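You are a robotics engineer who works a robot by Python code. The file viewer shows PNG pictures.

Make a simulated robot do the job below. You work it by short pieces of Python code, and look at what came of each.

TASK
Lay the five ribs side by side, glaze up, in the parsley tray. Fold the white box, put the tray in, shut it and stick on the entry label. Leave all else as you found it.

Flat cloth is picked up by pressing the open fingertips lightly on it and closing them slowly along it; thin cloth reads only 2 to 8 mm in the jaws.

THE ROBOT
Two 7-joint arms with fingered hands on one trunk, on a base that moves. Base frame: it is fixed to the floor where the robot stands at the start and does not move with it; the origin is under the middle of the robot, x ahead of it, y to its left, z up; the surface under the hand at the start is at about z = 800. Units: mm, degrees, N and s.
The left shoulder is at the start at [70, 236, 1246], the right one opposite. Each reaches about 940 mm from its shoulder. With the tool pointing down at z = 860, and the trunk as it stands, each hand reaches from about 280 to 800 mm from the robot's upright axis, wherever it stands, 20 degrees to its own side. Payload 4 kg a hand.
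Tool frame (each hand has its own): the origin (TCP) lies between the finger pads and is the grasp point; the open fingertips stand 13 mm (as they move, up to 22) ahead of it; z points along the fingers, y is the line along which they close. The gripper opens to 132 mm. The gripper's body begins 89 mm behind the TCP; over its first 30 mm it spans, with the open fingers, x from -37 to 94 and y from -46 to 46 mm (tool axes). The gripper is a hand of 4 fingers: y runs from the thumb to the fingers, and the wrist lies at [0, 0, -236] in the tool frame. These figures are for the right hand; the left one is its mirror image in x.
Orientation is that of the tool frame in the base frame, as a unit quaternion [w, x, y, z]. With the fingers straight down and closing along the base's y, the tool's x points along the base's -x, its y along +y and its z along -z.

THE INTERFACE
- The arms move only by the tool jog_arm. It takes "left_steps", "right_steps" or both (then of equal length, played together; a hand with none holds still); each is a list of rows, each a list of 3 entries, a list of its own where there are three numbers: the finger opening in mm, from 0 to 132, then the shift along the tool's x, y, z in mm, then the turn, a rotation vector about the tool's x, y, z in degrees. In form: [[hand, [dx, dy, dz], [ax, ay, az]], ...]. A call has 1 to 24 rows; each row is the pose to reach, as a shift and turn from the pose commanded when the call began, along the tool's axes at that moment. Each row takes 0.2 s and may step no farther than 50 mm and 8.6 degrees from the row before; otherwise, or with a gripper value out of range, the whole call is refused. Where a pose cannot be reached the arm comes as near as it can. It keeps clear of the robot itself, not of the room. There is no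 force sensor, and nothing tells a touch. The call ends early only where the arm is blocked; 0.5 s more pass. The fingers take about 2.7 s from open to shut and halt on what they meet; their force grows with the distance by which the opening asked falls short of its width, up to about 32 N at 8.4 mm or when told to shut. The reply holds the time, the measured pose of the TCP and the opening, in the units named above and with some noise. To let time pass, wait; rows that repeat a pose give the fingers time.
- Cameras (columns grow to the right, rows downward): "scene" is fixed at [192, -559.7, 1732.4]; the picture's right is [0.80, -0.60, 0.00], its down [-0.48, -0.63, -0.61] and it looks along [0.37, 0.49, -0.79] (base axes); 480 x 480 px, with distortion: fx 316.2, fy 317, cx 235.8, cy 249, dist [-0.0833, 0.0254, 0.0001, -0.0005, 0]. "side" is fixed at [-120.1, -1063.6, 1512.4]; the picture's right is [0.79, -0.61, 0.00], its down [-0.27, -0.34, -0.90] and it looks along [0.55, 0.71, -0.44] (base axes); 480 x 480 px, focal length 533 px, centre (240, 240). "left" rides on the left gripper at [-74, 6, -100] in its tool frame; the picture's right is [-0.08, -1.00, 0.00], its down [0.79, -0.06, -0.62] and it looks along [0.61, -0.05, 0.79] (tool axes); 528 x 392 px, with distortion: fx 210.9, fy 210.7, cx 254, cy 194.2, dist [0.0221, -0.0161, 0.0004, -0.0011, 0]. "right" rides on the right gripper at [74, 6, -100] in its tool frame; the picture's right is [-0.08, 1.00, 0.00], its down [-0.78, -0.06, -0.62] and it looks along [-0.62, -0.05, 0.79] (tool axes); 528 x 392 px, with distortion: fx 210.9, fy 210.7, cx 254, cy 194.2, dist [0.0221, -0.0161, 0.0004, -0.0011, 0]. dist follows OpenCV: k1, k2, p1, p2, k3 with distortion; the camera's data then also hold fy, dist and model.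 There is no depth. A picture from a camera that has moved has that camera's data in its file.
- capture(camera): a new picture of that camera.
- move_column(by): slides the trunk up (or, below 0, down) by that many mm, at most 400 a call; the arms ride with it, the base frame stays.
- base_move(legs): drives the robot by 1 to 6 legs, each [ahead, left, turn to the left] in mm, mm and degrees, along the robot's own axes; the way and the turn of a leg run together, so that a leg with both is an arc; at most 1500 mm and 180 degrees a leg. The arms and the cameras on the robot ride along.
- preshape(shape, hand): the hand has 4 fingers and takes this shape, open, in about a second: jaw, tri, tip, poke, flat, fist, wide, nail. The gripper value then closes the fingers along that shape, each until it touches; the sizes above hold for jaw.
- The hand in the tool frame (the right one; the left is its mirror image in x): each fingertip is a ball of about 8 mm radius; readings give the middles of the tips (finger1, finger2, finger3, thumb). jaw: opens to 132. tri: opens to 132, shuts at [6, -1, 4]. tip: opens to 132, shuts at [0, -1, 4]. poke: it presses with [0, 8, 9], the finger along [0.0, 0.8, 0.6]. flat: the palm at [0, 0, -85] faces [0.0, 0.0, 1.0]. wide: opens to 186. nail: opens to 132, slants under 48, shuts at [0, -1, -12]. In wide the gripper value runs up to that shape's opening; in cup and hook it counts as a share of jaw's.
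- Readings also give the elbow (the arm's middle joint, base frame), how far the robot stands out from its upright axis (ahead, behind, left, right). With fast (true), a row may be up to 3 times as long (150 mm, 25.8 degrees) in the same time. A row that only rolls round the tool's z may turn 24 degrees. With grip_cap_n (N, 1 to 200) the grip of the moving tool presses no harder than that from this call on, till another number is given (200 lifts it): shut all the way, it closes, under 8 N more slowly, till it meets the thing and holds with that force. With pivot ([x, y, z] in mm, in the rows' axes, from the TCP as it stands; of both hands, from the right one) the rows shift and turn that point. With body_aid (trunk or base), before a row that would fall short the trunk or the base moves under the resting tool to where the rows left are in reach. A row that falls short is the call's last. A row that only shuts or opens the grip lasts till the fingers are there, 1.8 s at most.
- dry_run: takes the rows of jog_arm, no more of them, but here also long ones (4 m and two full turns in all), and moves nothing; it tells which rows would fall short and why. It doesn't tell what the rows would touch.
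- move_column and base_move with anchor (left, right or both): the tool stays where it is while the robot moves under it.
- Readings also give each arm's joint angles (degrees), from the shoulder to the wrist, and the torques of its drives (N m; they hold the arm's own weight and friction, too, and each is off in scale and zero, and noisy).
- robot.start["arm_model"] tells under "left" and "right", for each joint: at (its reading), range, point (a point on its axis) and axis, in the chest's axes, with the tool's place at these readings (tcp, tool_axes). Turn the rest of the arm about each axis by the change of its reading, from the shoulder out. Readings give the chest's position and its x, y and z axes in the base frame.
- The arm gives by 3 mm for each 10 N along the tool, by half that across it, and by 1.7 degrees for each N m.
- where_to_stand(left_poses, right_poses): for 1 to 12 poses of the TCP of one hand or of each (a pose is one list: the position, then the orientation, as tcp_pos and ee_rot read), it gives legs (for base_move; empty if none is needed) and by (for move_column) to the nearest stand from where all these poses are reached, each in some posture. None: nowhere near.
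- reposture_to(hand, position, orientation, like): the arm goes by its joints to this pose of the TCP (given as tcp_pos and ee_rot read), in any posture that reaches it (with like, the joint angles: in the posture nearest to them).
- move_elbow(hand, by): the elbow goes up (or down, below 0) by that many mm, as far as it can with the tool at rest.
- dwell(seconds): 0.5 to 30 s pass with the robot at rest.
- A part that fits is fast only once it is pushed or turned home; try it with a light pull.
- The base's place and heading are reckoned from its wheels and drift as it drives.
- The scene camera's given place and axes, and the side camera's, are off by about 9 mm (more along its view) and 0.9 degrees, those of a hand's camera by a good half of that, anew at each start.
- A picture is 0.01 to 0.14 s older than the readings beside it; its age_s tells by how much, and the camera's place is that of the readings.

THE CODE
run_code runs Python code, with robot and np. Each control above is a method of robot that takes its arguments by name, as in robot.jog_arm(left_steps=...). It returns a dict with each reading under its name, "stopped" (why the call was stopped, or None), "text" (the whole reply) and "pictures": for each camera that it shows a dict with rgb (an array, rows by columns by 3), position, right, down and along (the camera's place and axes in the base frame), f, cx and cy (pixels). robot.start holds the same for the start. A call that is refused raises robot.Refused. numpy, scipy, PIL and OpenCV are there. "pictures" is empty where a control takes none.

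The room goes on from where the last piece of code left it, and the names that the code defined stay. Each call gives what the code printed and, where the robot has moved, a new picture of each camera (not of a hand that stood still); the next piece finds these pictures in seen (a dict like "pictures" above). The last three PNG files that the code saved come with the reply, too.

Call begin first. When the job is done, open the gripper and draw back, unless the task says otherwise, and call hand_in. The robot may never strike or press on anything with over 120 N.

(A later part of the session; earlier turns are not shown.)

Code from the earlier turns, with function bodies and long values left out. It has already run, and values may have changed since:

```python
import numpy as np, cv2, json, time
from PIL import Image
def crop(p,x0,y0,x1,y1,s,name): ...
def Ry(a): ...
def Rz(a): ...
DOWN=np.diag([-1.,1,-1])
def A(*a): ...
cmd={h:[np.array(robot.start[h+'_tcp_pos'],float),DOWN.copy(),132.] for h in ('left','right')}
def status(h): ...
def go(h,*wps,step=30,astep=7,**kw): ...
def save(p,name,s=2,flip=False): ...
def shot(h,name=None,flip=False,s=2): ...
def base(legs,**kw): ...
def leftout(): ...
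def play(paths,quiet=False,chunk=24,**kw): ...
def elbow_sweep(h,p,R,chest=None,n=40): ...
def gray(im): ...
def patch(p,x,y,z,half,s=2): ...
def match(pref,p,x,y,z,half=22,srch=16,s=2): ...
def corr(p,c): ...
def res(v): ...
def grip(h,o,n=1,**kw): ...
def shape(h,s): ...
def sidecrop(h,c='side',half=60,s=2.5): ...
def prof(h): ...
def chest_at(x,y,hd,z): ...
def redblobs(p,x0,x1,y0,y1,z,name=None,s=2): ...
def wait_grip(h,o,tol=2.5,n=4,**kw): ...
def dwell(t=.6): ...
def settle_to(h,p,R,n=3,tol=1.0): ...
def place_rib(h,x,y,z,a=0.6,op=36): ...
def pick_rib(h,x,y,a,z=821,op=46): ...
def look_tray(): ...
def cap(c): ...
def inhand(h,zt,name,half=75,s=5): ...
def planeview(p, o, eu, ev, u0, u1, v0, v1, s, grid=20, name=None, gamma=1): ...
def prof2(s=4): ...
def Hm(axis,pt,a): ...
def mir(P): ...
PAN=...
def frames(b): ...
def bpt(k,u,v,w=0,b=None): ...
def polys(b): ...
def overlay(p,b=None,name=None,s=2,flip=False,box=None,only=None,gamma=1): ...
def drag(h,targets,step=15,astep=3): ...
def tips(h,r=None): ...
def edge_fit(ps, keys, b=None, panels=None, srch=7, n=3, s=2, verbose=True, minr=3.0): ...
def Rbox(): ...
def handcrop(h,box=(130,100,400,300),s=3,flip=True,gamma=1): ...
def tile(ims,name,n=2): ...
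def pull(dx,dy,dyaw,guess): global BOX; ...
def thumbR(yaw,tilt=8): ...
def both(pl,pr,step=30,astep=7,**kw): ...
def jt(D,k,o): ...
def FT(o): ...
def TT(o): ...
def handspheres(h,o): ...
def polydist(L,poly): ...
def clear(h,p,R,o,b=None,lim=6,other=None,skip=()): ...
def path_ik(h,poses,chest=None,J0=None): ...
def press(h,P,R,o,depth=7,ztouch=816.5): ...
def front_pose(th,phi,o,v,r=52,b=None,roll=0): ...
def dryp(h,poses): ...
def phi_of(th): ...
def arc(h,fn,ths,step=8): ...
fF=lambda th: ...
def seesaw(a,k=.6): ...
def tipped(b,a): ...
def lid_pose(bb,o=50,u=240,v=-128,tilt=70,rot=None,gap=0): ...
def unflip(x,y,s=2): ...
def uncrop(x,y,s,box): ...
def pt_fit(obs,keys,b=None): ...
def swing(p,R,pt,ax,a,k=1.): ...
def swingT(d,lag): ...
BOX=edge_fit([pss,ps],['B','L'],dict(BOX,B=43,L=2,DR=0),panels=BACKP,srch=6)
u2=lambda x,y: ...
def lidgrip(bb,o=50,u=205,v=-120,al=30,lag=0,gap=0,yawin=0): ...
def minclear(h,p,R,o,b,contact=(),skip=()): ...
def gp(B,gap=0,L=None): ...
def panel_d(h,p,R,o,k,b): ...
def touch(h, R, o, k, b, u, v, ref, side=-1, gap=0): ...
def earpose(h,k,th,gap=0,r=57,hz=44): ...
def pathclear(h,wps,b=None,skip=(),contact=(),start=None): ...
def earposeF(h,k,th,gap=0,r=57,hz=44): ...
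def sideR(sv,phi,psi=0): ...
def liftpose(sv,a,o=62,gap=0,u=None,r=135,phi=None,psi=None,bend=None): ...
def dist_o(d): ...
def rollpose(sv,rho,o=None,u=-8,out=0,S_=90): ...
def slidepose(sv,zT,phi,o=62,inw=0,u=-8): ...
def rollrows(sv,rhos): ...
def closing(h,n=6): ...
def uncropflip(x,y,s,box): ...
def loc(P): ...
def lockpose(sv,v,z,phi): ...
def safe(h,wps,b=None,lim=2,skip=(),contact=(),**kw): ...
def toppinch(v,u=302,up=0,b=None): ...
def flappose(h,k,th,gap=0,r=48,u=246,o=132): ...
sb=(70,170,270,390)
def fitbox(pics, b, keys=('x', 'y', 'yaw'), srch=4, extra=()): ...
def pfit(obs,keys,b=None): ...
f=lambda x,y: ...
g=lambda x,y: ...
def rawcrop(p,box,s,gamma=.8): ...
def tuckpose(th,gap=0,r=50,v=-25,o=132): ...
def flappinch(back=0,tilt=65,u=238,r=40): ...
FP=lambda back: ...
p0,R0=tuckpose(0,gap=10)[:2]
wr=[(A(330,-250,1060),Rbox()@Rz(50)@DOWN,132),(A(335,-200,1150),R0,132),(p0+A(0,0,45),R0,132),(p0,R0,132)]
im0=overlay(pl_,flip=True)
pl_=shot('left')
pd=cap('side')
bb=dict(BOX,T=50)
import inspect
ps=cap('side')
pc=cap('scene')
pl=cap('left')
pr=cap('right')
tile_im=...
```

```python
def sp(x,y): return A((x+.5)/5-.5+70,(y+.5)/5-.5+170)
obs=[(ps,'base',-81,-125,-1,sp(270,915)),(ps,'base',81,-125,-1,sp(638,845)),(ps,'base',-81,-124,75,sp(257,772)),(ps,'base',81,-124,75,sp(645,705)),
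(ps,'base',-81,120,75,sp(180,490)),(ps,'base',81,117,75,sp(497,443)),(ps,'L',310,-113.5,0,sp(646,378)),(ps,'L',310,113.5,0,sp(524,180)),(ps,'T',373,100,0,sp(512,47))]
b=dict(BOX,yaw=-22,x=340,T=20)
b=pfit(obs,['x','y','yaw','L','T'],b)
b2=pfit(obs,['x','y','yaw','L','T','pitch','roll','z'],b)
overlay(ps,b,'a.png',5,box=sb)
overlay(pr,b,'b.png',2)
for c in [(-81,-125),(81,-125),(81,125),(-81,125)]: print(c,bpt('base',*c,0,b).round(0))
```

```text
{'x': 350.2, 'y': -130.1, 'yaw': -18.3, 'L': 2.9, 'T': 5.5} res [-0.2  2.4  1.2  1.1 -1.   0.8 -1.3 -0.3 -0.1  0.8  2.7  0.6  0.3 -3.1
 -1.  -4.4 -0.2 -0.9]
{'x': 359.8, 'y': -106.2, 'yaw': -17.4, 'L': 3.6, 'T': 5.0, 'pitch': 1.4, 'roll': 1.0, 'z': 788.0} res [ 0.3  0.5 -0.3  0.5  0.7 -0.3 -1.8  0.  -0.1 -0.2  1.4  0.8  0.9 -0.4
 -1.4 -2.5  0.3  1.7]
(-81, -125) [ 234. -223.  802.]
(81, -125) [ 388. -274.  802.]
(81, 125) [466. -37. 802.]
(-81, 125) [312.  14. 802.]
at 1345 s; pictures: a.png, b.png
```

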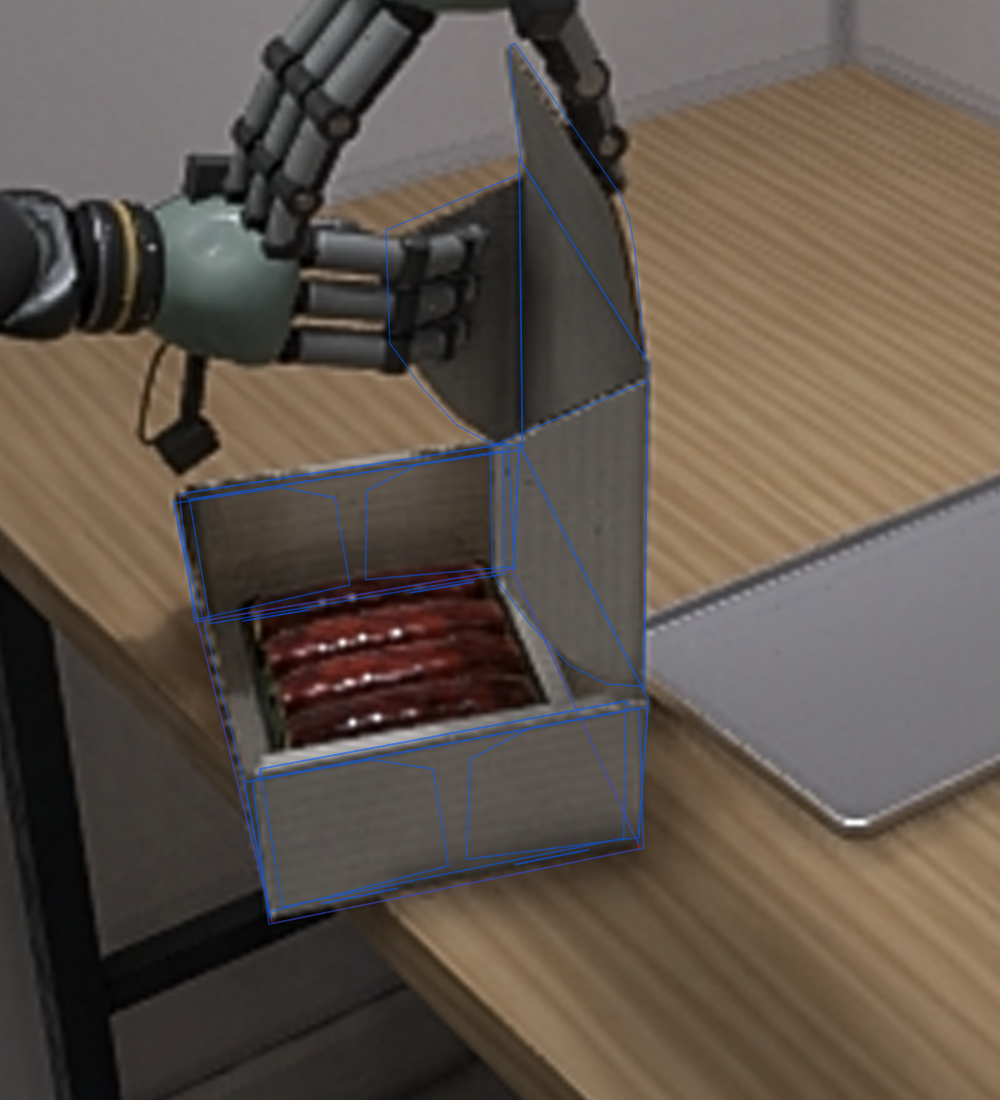

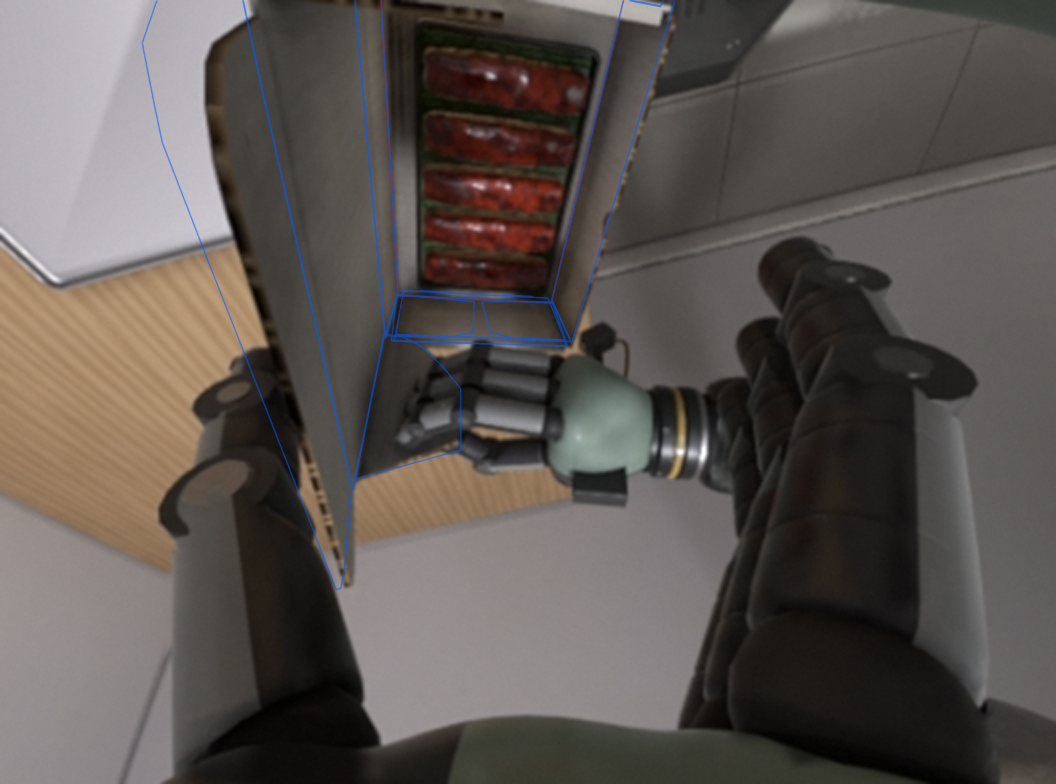

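```python
BOX.update(x=350.2,y=-130.1,yaw=-18.3,L=2.0,T=12,DL=103)
print(cmd['right'][0].round(1), loc(cmd['right'][0]))
p0,R0,o0=cmd['right']
P,R=toppinch(-45,u=297)
Pup=P+A(0,0,45)
print(P.round(1), loc(P))
w1=(p0+Rbox()@A(25,0,4),R0,132)
print(pathclear('right',[w1,(Pup,R,110),(P,R,70)],skip=()))
print(clear('right',P,R,70,other=cmd['left'],lim=25))
print(clear('right',Pup,R,110,other=cmd['left'],lim=25))
go('right',w1,step=10)
ps=cap('side'); overlay(ps,BOX,'a.png',5,box=sb)
```

```text
[ 364.9 -174.1 1087. ] [ 27.8 -37.2 285. ]
[ 426.  -202.6 1024. ] [ 94.7 -45.  222. ]
((6.6, 'T', 'palm'), 12, 13, 'ik', np.float64(0.0), 'elbow y', -444)
{'T': ('palm', 6.6)}
{}
right t 1345.7 pos [ 387.2 -180.4 1090.7] err [-1.4  1.6 -0.3] rot err [-0.3  0.2  0.3] open 132.1 J [114.0, 4.8, -116.8, 100.9, -51.8, 23.6, 15.3] elbow [332.4, -483.6, 1515.1]
at 1346 s; pictures: scene, right, side, a.png
```

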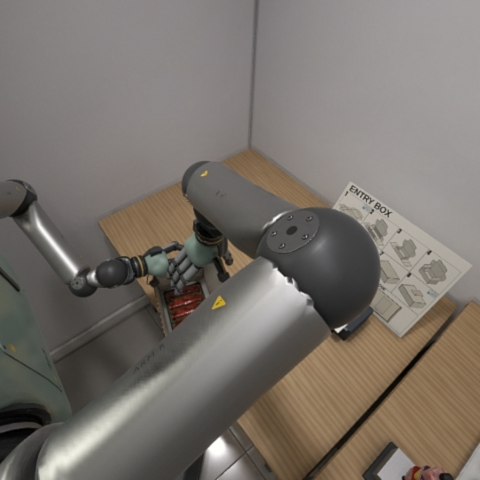

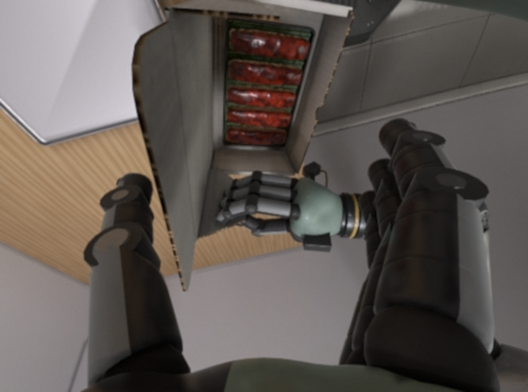

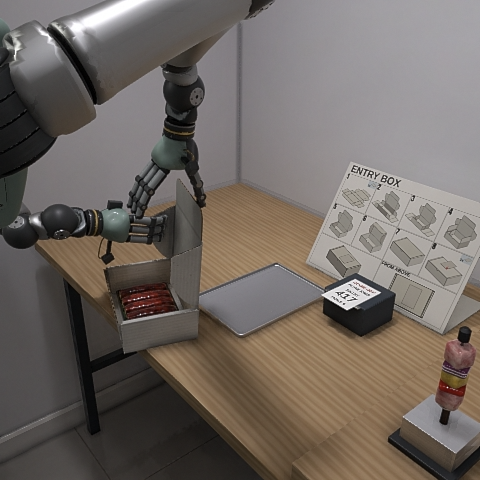

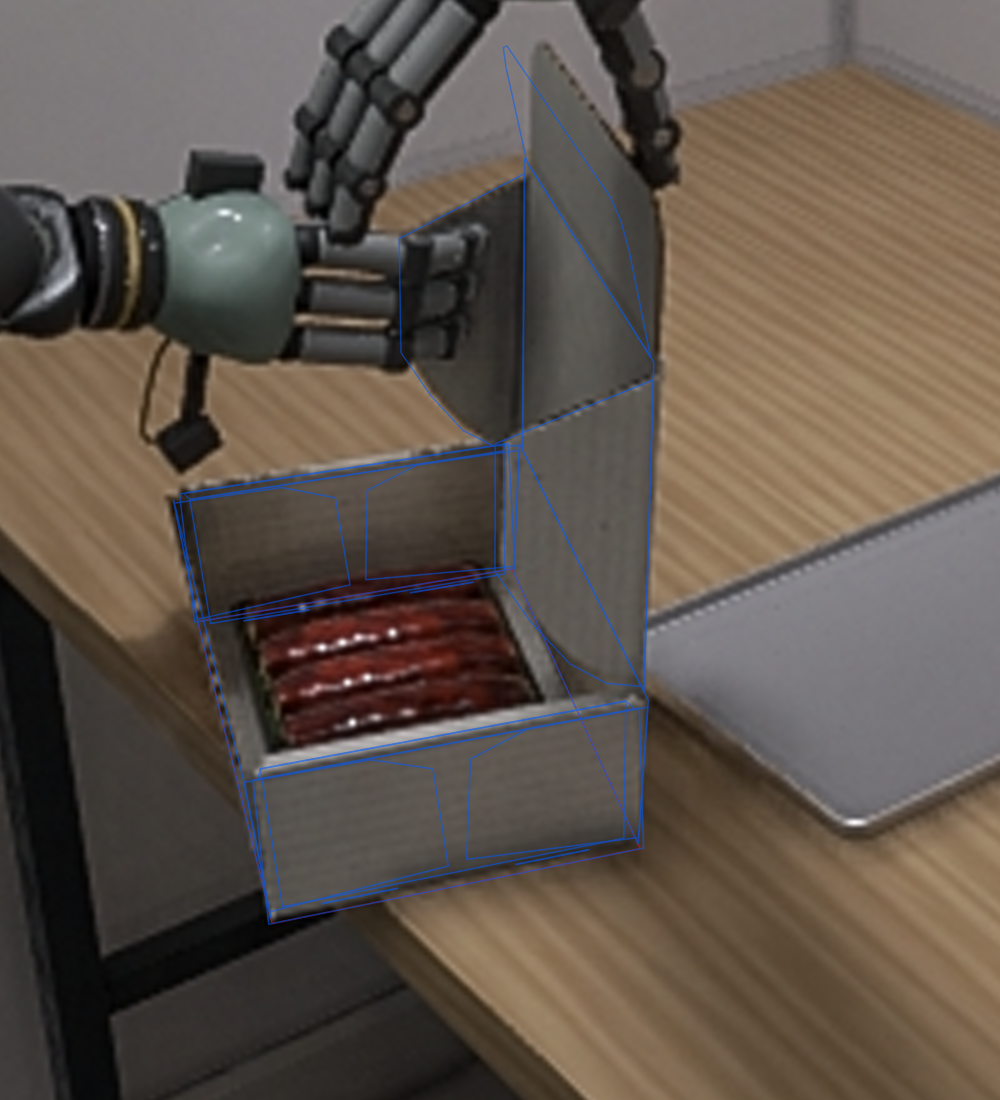

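```python
obs=[(ps,'base',-81,-125,-1,sp(270,915)),(ps,'base',81,-125,-1,sp(638,845)),(ps,'base',-81,-124,75,sp(255,773)),(ps,'base',81,-124,75,sp(643,703)),
(ps,'base',-81,120,75,sp(172,493)),(ps,'L',310,-113.5,0,sp(657,376)),(ps,'T',373,100,0,sp(542,43))]
b=pfit(obs,['x','y','yaw','L'],dict(BOX,T=0))
BOX.update(b)
P,R=toppinch(-45,u=297); Pup=P+A(0,0,45)
safe('right',[(Pup,R,110),(P,R,70)],step=15)
pr=cap('right'); overlay(pr,BOX,'a.png',2)
ps=cap('side'); overlay(ps,BOX,'b.png',5,box=sb)
```

```text
{'x': 350.6, 'y': -128.9, 'yaw': -18.3, 'L': 1.0} res [-0.4  2.   1.   0.8 -0.7  0.2 -1.  -0.2  1.5 -0.1  0.4 -3.2 -0.5 -0.8]
right t 1347.6 pos [ 426.1 -198.7 1023.9] err [-2.7  3.5  0.1] rot err [-0.3 -0.   0. ] open 83.1 J [107.9, -2.3, -123.5, 89.2, -54.8, 22.0, 20.5] elbow [342.8, -441.6, 1475.7]
at 1348 s; pictures: scene, right, side, a.png, b.png
```

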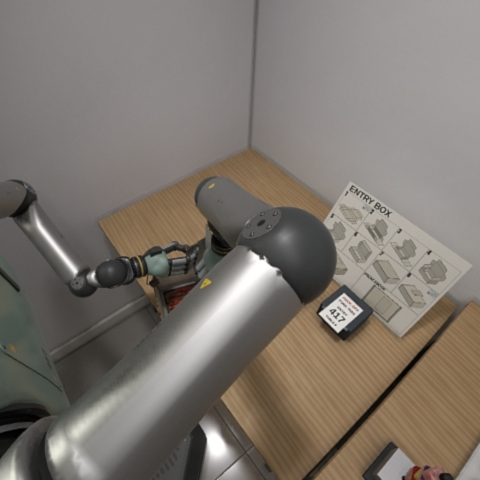

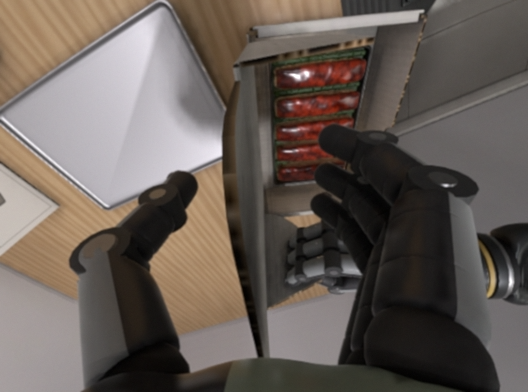

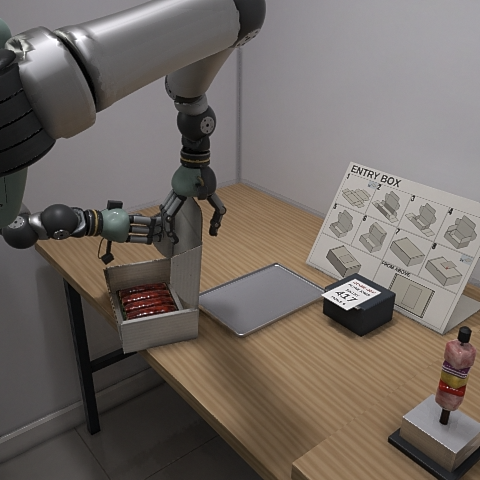

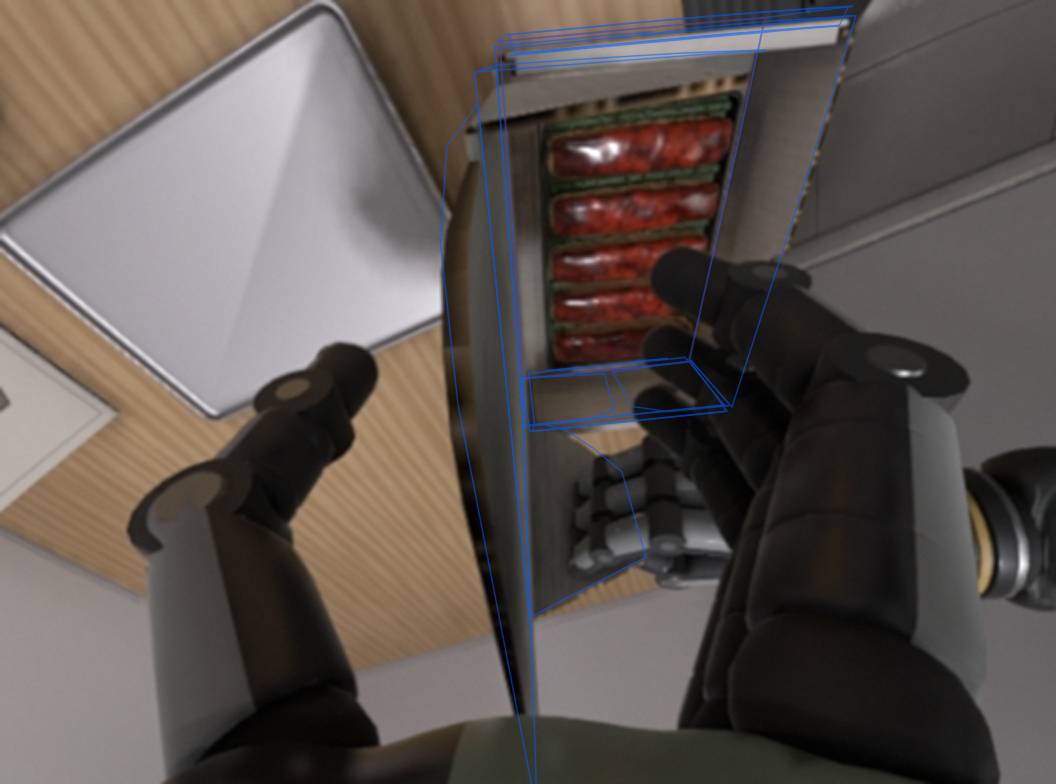

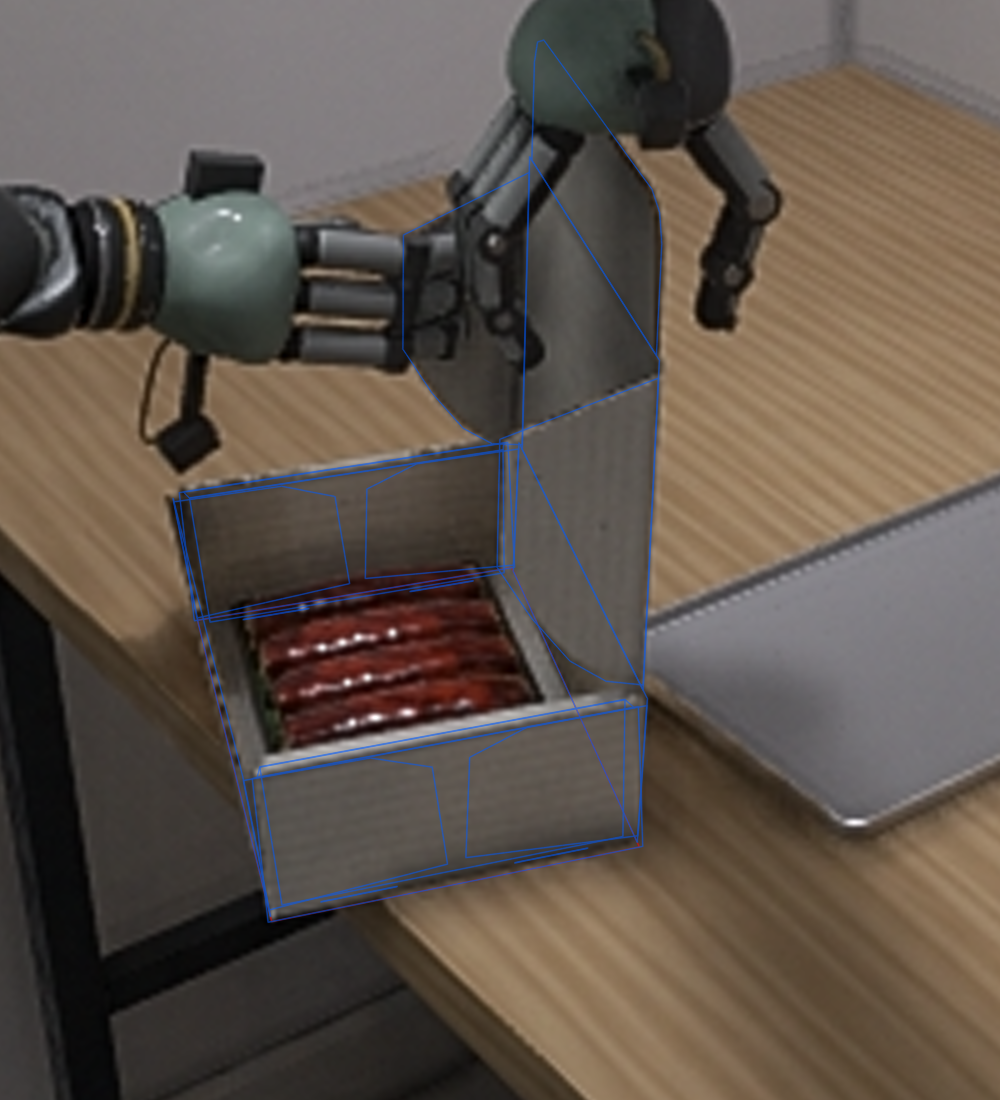

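```python
grip('right',0,10,grip_cap_n=30); status('right')
piv=bpt('L',252,113.5,0); print(piv)
def swing(h,da,piv,n=6):
    p,R,o=cmd[h]
    return [(piv+Rz(da*i/n)@(p-piv),Rz(da*i/n)@R,o) for i in range(1,n+1)]
def turnbox(da,piv):
    c=piv+Rz(da)@(A(BOX['x'],BOX['y'],piv[2])-piv); BOX.update(x=float(c[0]),y=float(c[1]),yaw=BOX['yaw']+da)
go('right',*swing('right',8,piv,6),step=5)
turnbox(8,piv); BOX['DL']=95
pr=cap('right'); overlay(pr,BOX,'a.png',2)
ps=cap('side'); overlay(ps,BOX,'b.png',5,box=sb); status('left')
```

```text
right t 1352.7 pos [ 427.1 -200.6 1022.8] err [-1.7  1.6 -1. ] rot err [-0.2  0.1 -0. ] open 1.7 J [107.8, -2.3, -123.5, 89.1, -54.8, 21.9, 20.5] elbow [344.7, -439.5, 1470.5]
[474.37712419 -50.28225252 973.97919231]
right t 1354.3 pos [ 449.4 -203.9 1021.8] err [-1.   3.1 -2. ] rot err [ 0.  -0.  -0.2] open 1.7 J [108.2, -3.4, -126.2, 84.9, -53.3, 25.1, 10.3] elbow [345.1, -436.7, 1472.3]
left t 1354.3 pos [434.7 -40.7 978.7] err [0.1 1.1 1.9] rot err [-0.2  0.1  0.1] open 0.5 J [20.9, 53.8, -92.0, 118.7, 68.9, -27.9, -58.8] elbow [90.4, 249.6, 1169.0]
at 1354 s; pictures: scene, right, side, a.png, b.png
```

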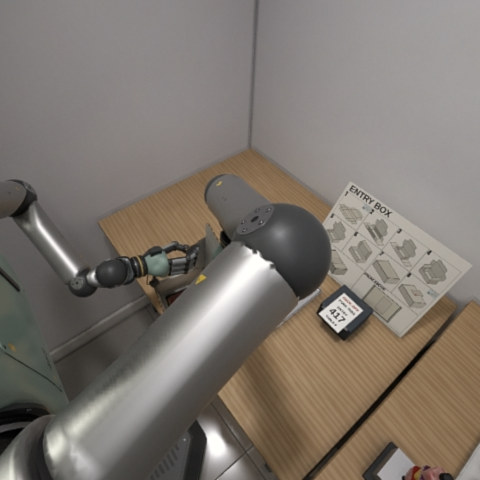

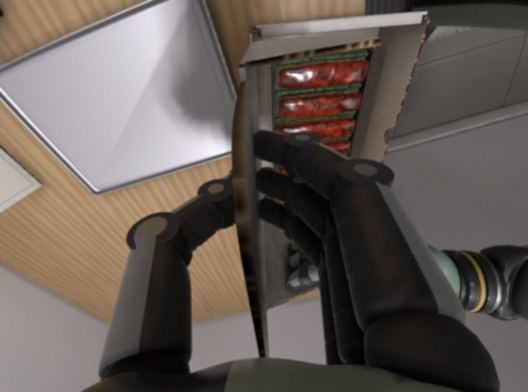

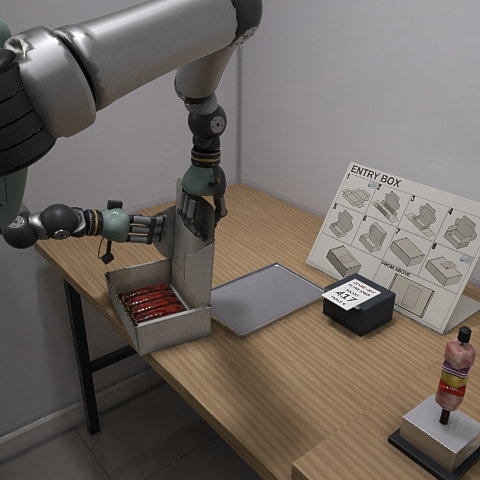

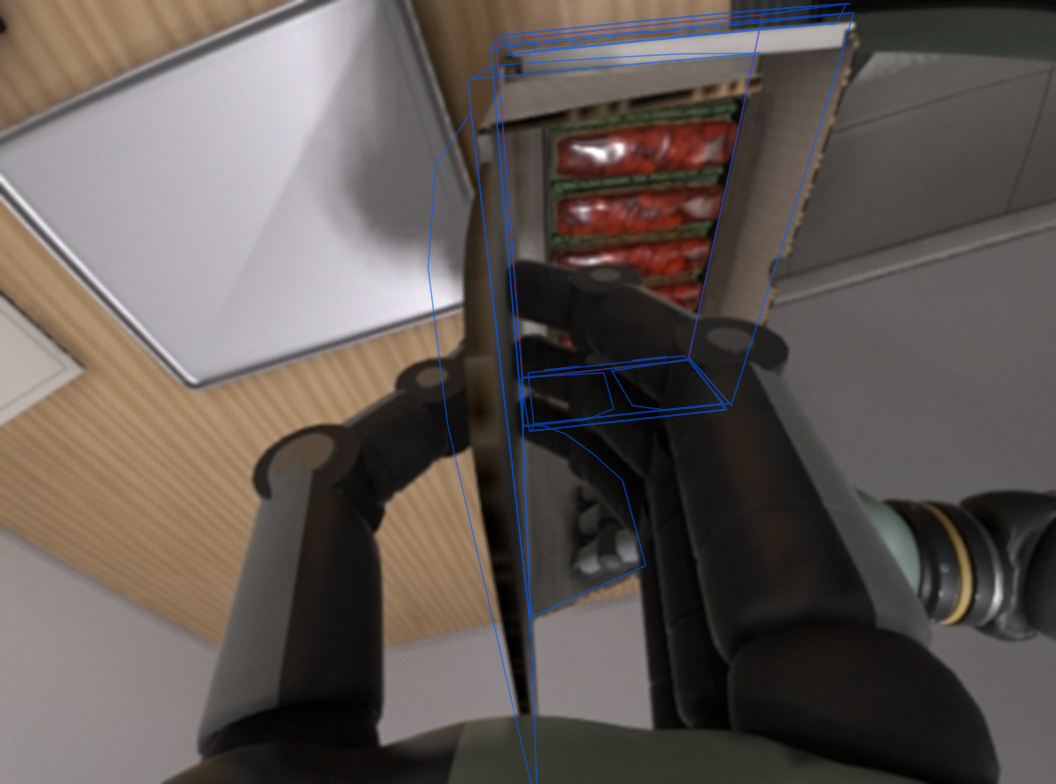

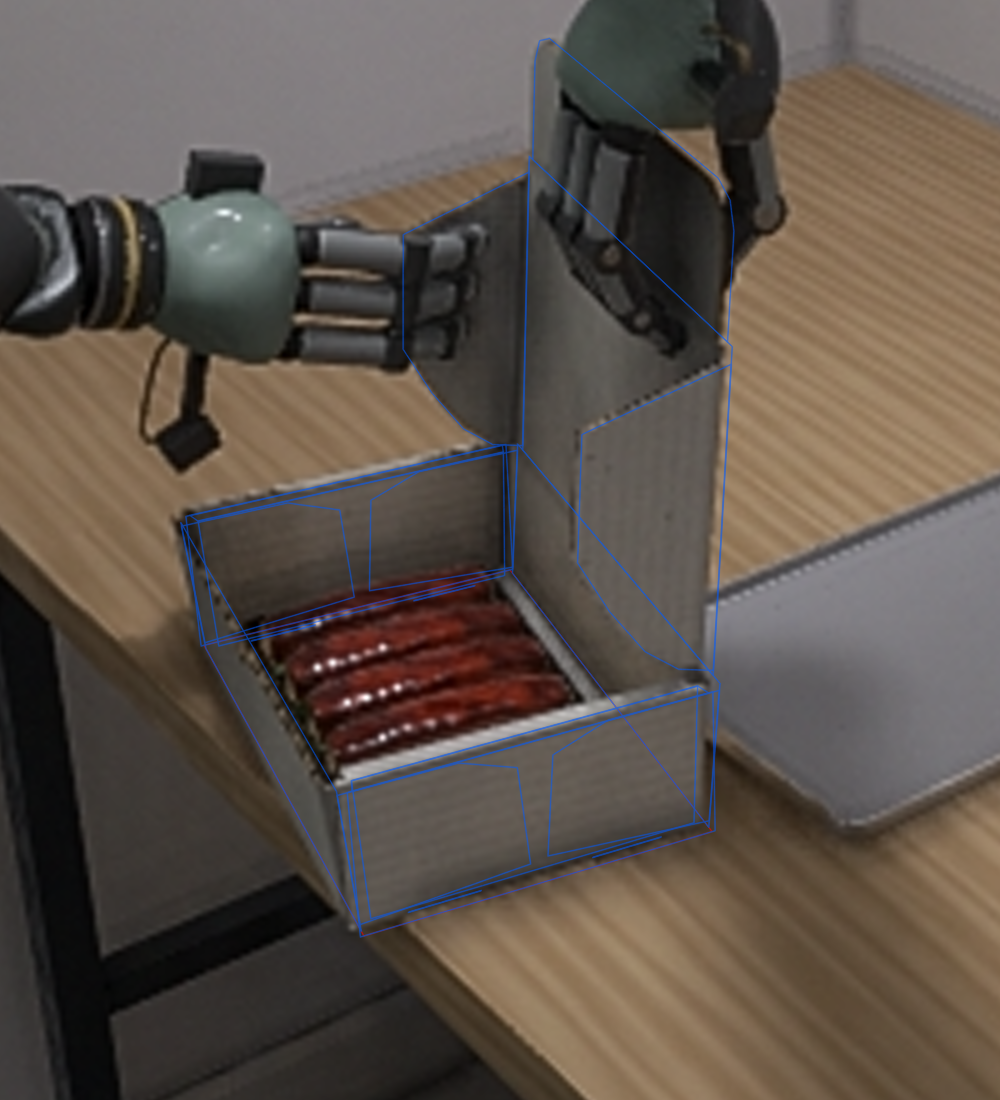

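```python
piv=bpt('L',252,113.5,0)+A(-4,5,0)
go('right',*swing('right',5,piv,5),step=5)
turnbox(5,piv); BOX['DL']=91
grip('right',60,6); 
p,R,o=cmd['right']
go('right',(p+A(0,0,100),R,60),step=20)
pr=cap('right'); overlay(pr,BOX,'a.png',2)
ps=cap('side'); overlay(ps,BOX,'b.png',5,box=sb); status('left'); print(BOX)
```

```text
right t 1355.5 pos [ 462.6 -205.1 1022. ] err [-2.   3.  -1.8] rot err [ 0.1  0.1 -0.3] open 1.7 J [108.3, -4.8, -128.1, 81.5, -52.4, 27.6, 3.7] elbow [338.8, -429.1, 1474.3]
right t 1360.0 pos [ 462.5 -206.5 1123.1] err [-2.1  1.6 -0.7] rot err [ 0.1 -0.  -0. ] open 59.4 J [119.5, -2.5, -123.9, 85.1, -56.5, 36.1, 4.0] elbow [317.2, -439.4, 1539.8]
left t 1360.0 pos [434.4 -40.8 978.6] err [-0.2  1.   1.8] rot err [-0.3 -0.   0.2] open 0.4 J [20.9, 53.8, -92.0, 118.8, 68.9, -28.0, -58.8] elbow [89.4, 249.5, 1167.4]
{'F': 86.1181136482927, 'B': 85, 'L': 1.006056055055157, 'T': 0, 'DL': 91, 'DR': 91, 'EFL': 90, 'EFR': 90, 'EBL': 90, 'EBR': 90, 'SL': 90, 'SR': 90, 'PL': 90, 'PR': 90, 'IL': 90, 'IR': 90, 'x': 371.8716770954453, 'y': -154.3282603455873, 'z': 802.0, 'yaw': -5.315682281688424, 'pitch': 0.0, 'roll': 0.0}
at 1360 s; pictures: scene, right, side, a.png, b.png
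```

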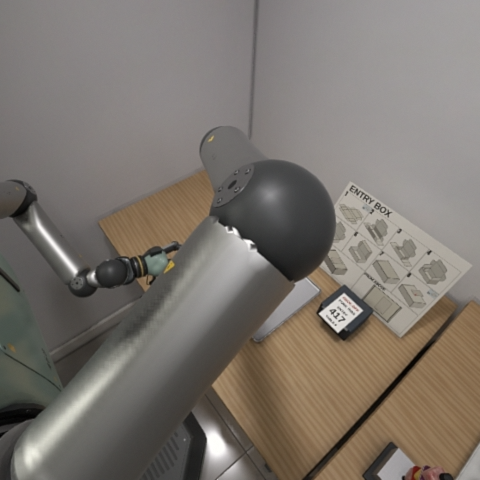

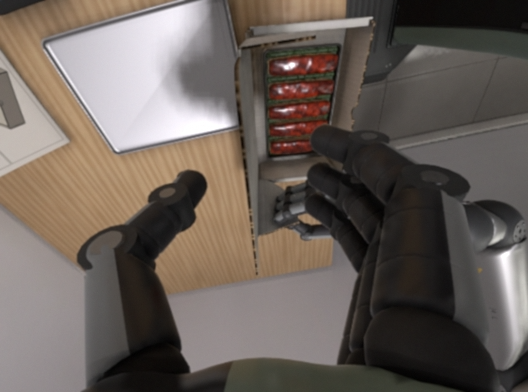

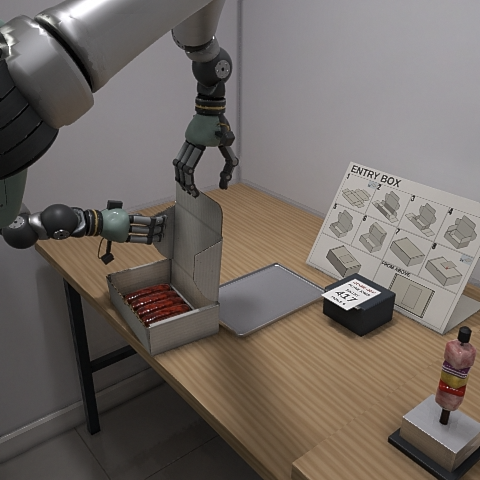

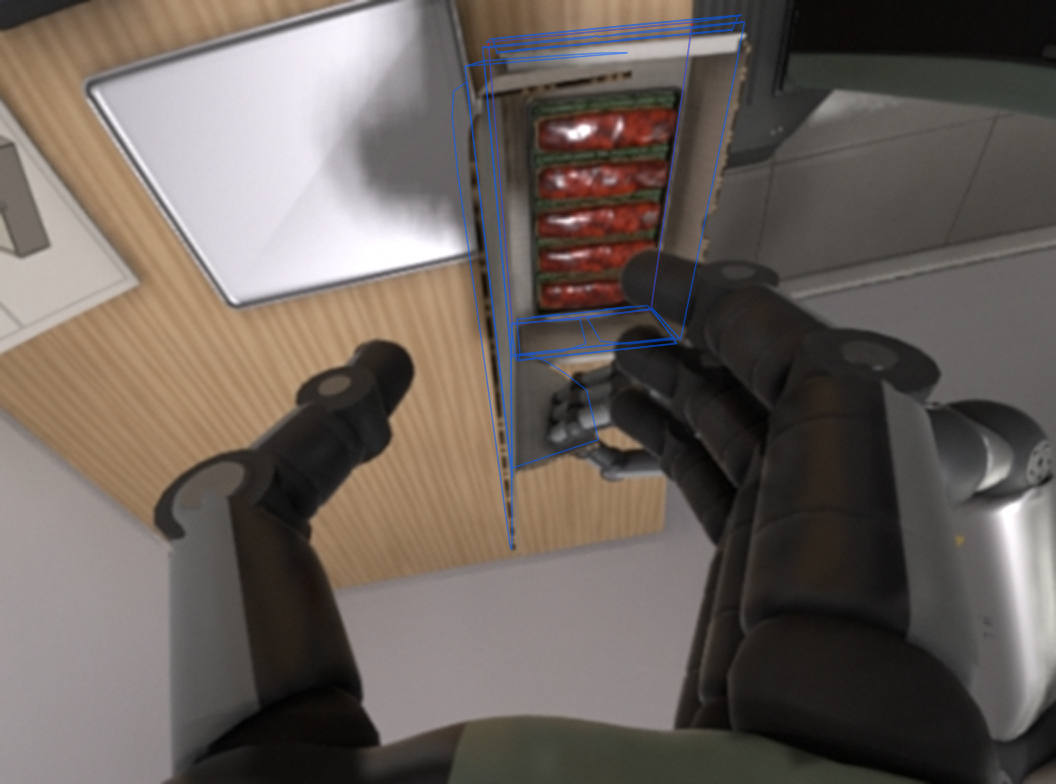

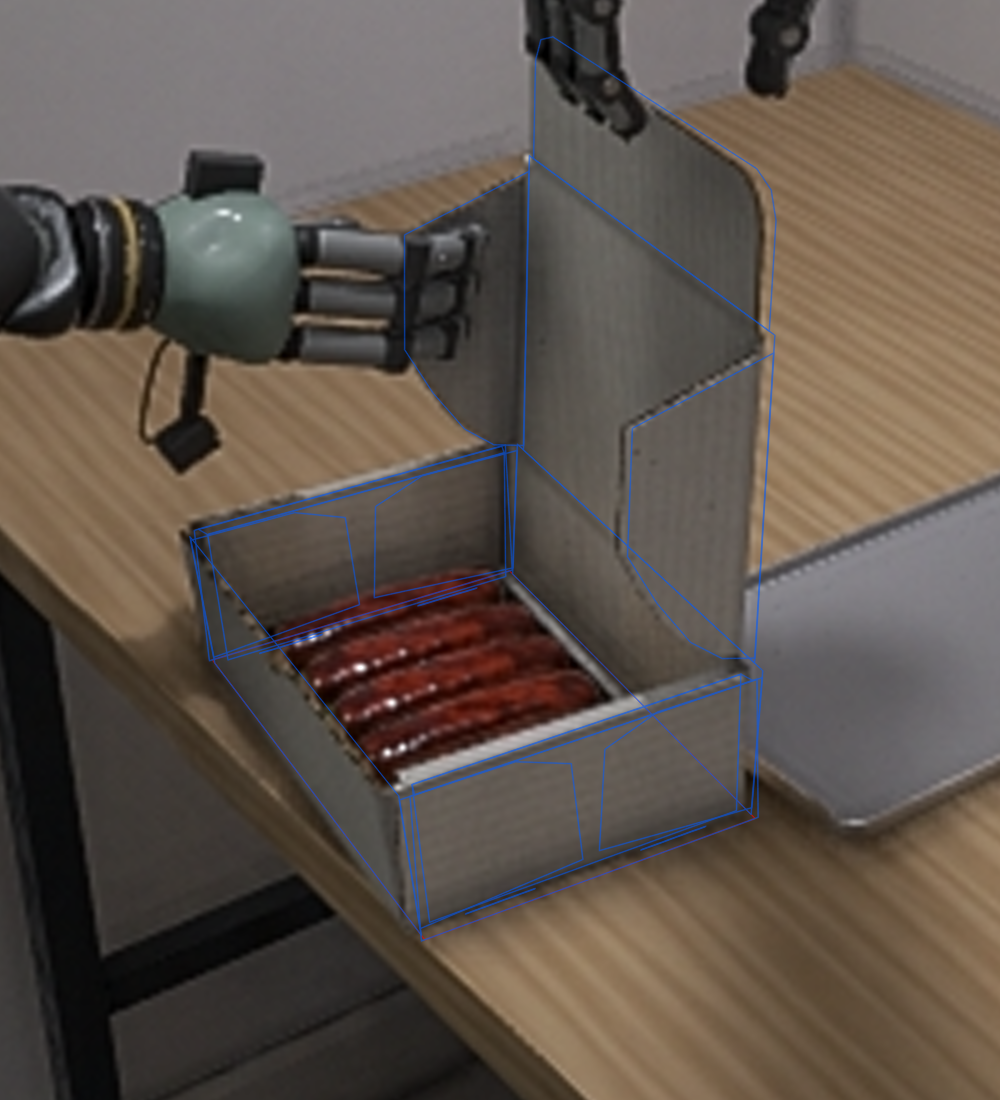

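```python
def hp(x,y,s=2): return A((x+.5)/s-.5,(y+.5)/s-.5)
obs=[(ps,'base',-81,-125,-1,sp(412,935)),(ps,'base',81,-125,-1,sp(745,815)),(ps,'base',-81,-124,75,sp(403,788)),(ps,'base',81,-124,75,sp(745,675)),
(ps,'base',-81,120,75,sp(190,528)),(ps,'L',310,-113.5,0,sp(760,332)),(ps,'L',310,113.5,0,sp(528,157)),
(pr,'base',-79,-124,75,hp(742,35)),(pr,'base',-79,-116,75,hp(740,52)),(pr,'base',79,-116,75,hp(505,72)),(pr,'L',310,113.5,0,hp(515,470))]
b=pfit(obs,['x','y','yaw','L'],dict(BOX,T=0))
BOX.update(b)
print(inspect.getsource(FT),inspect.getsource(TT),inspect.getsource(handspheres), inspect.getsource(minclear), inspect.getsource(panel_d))
def tuck2(th,gap=0,r=48,v=88,o=110):
    bb=dict(BOX); bb['T']=th; lean=np.interp(th,[0,30,60,100],[8,0,-10,-24])
    R=Rbox()@Ry(lean)@DOWN
    ref=FT(o).copy(); ref[0]=23
    p,n,L=touch('right',R,o,'T',bb,310+r,v,ref,gap=gap); return p,R,n,L,bb
for th in (0,15,30,45,60,75,90,100):
    p,R,n,L,bb=tuck2(th); print(th,p.round(0),n,np.round(L,0),clear('right',p,R,110,bb,lim=10,other=cmd['left']),clear('left',*cmd['left'],bb,lim=20,skip=('DL',)))
print(path_ik('right',[tuck2(th)[:2] for th in (0,30,60,90,100)]))
```

```text
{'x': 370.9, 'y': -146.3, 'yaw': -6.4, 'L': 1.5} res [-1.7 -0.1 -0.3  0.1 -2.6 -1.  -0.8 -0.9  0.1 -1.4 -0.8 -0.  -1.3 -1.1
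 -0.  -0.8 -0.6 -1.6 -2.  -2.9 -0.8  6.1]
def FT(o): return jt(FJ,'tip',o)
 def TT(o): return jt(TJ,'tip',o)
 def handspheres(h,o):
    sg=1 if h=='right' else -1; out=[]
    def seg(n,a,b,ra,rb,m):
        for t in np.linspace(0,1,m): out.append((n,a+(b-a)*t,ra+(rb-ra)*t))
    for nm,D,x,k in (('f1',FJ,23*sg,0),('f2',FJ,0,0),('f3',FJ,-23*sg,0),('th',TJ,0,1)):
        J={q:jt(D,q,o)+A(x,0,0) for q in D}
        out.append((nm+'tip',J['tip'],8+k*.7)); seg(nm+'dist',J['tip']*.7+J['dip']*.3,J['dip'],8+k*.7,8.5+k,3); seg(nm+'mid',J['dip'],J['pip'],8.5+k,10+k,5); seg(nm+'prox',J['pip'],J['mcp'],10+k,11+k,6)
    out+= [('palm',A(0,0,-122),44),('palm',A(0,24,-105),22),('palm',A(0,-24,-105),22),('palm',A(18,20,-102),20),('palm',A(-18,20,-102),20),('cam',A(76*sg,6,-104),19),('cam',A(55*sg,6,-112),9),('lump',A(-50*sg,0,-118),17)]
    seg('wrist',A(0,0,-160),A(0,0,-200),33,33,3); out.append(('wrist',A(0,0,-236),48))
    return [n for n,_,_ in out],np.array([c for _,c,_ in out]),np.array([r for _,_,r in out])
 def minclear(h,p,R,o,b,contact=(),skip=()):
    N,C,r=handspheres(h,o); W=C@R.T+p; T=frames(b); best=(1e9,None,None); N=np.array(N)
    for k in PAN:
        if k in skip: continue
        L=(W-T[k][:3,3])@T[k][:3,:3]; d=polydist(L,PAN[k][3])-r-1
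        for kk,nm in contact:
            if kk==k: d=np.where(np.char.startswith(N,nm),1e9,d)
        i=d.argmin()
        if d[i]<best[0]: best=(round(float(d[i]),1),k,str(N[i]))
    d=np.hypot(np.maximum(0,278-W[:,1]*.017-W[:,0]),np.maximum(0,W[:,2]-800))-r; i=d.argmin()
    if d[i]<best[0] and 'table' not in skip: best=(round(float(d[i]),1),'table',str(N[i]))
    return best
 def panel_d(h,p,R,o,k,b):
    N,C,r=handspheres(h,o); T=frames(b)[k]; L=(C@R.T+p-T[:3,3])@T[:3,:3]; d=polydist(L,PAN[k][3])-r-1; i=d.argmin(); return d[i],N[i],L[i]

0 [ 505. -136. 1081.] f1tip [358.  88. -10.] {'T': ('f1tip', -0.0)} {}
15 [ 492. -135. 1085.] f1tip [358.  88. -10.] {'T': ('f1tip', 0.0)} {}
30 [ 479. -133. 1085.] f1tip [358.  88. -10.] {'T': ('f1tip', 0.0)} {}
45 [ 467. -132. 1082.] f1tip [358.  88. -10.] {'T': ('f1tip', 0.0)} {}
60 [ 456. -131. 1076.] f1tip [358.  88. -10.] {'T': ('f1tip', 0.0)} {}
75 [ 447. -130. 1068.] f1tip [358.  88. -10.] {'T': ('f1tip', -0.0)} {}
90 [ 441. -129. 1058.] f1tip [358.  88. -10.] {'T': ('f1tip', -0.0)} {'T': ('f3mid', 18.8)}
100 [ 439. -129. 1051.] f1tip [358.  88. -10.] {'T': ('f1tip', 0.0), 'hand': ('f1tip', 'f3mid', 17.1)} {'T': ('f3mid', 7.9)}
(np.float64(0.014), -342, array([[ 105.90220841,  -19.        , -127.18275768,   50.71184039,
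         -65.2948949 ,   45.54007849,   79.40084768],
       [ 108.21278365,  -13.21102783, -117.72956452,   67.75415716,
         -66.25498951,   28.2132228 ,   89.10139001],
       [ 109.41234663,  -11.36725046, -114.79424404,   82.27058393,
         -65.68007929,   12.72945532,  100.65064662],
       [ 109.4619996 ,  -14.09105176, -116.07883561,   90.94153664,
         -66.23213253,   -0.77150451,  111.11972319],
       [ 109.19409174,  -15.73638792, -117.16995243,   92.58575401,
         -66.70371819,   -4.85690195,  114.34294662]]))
at 1360 s; pictures: none, as the robot has not moved
```

```python
p,R,o=cmd['right']
p0,R0,_,_,_=tuck2(0,gap=10)
wps=[(p+A(0,0,25),R,110),(A(p0[0],p0[1]-15,1145),R0,110),(p0+A(0,0,25),R0,110),(p0,R0,110)]
print(pathclear('right',wps))
safe('right',wps,step=25)
wps=[tuck2(th)[:2]+(110,) for th in (0,6,12,18,24,30)]
go('right',*wps,step=4)
BOX['T']=30
pr=cap('right'); overlay(pr,BOX,'a.png',2)
ps=cap('side'); overlay(ps,BOX,'b.png',5,box=sb); status('left')
```

```text
((9.0, 'T', 'f1tip'), 31, 34, 'ik', np.float64(0.028), 'elbow y', -341)
right t 1364.4 pos [ 514.  -136.8 1078.7] err [-0.8  0.5 -1.8] rot err [0.  0.2 0.2] open 110.1 J [105.5, -22.5, -132.8, 45.6, -63.5, 51.3, 78.7] elbow [316.0, -328.9, 1447.5]
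right t 1367.3 pos [ 479.2 -131.3 1085.1] err [0.  2.  0.6] rot err [-0.1  0.  -0.8] open 109.9 J [109.3, -13.9, -119.1, 68.1, -64.9, 29.5, 91.1] elbow [325.0, -371.3, 1479.8]
left t 1367.3 pos [433.1 -41.2 977.5] err [-1.5  0.6  0.7] rot err [-0.2 -0.  -0.2] open 0.6 J [20.5, 53.7, -92.3, 118.7, 69.4, -27.5, -59.2] elbow [87.2, 249.2, 1167.9]
at 1367 s; pictures: scene, right, left, side, a.png, b.png
```

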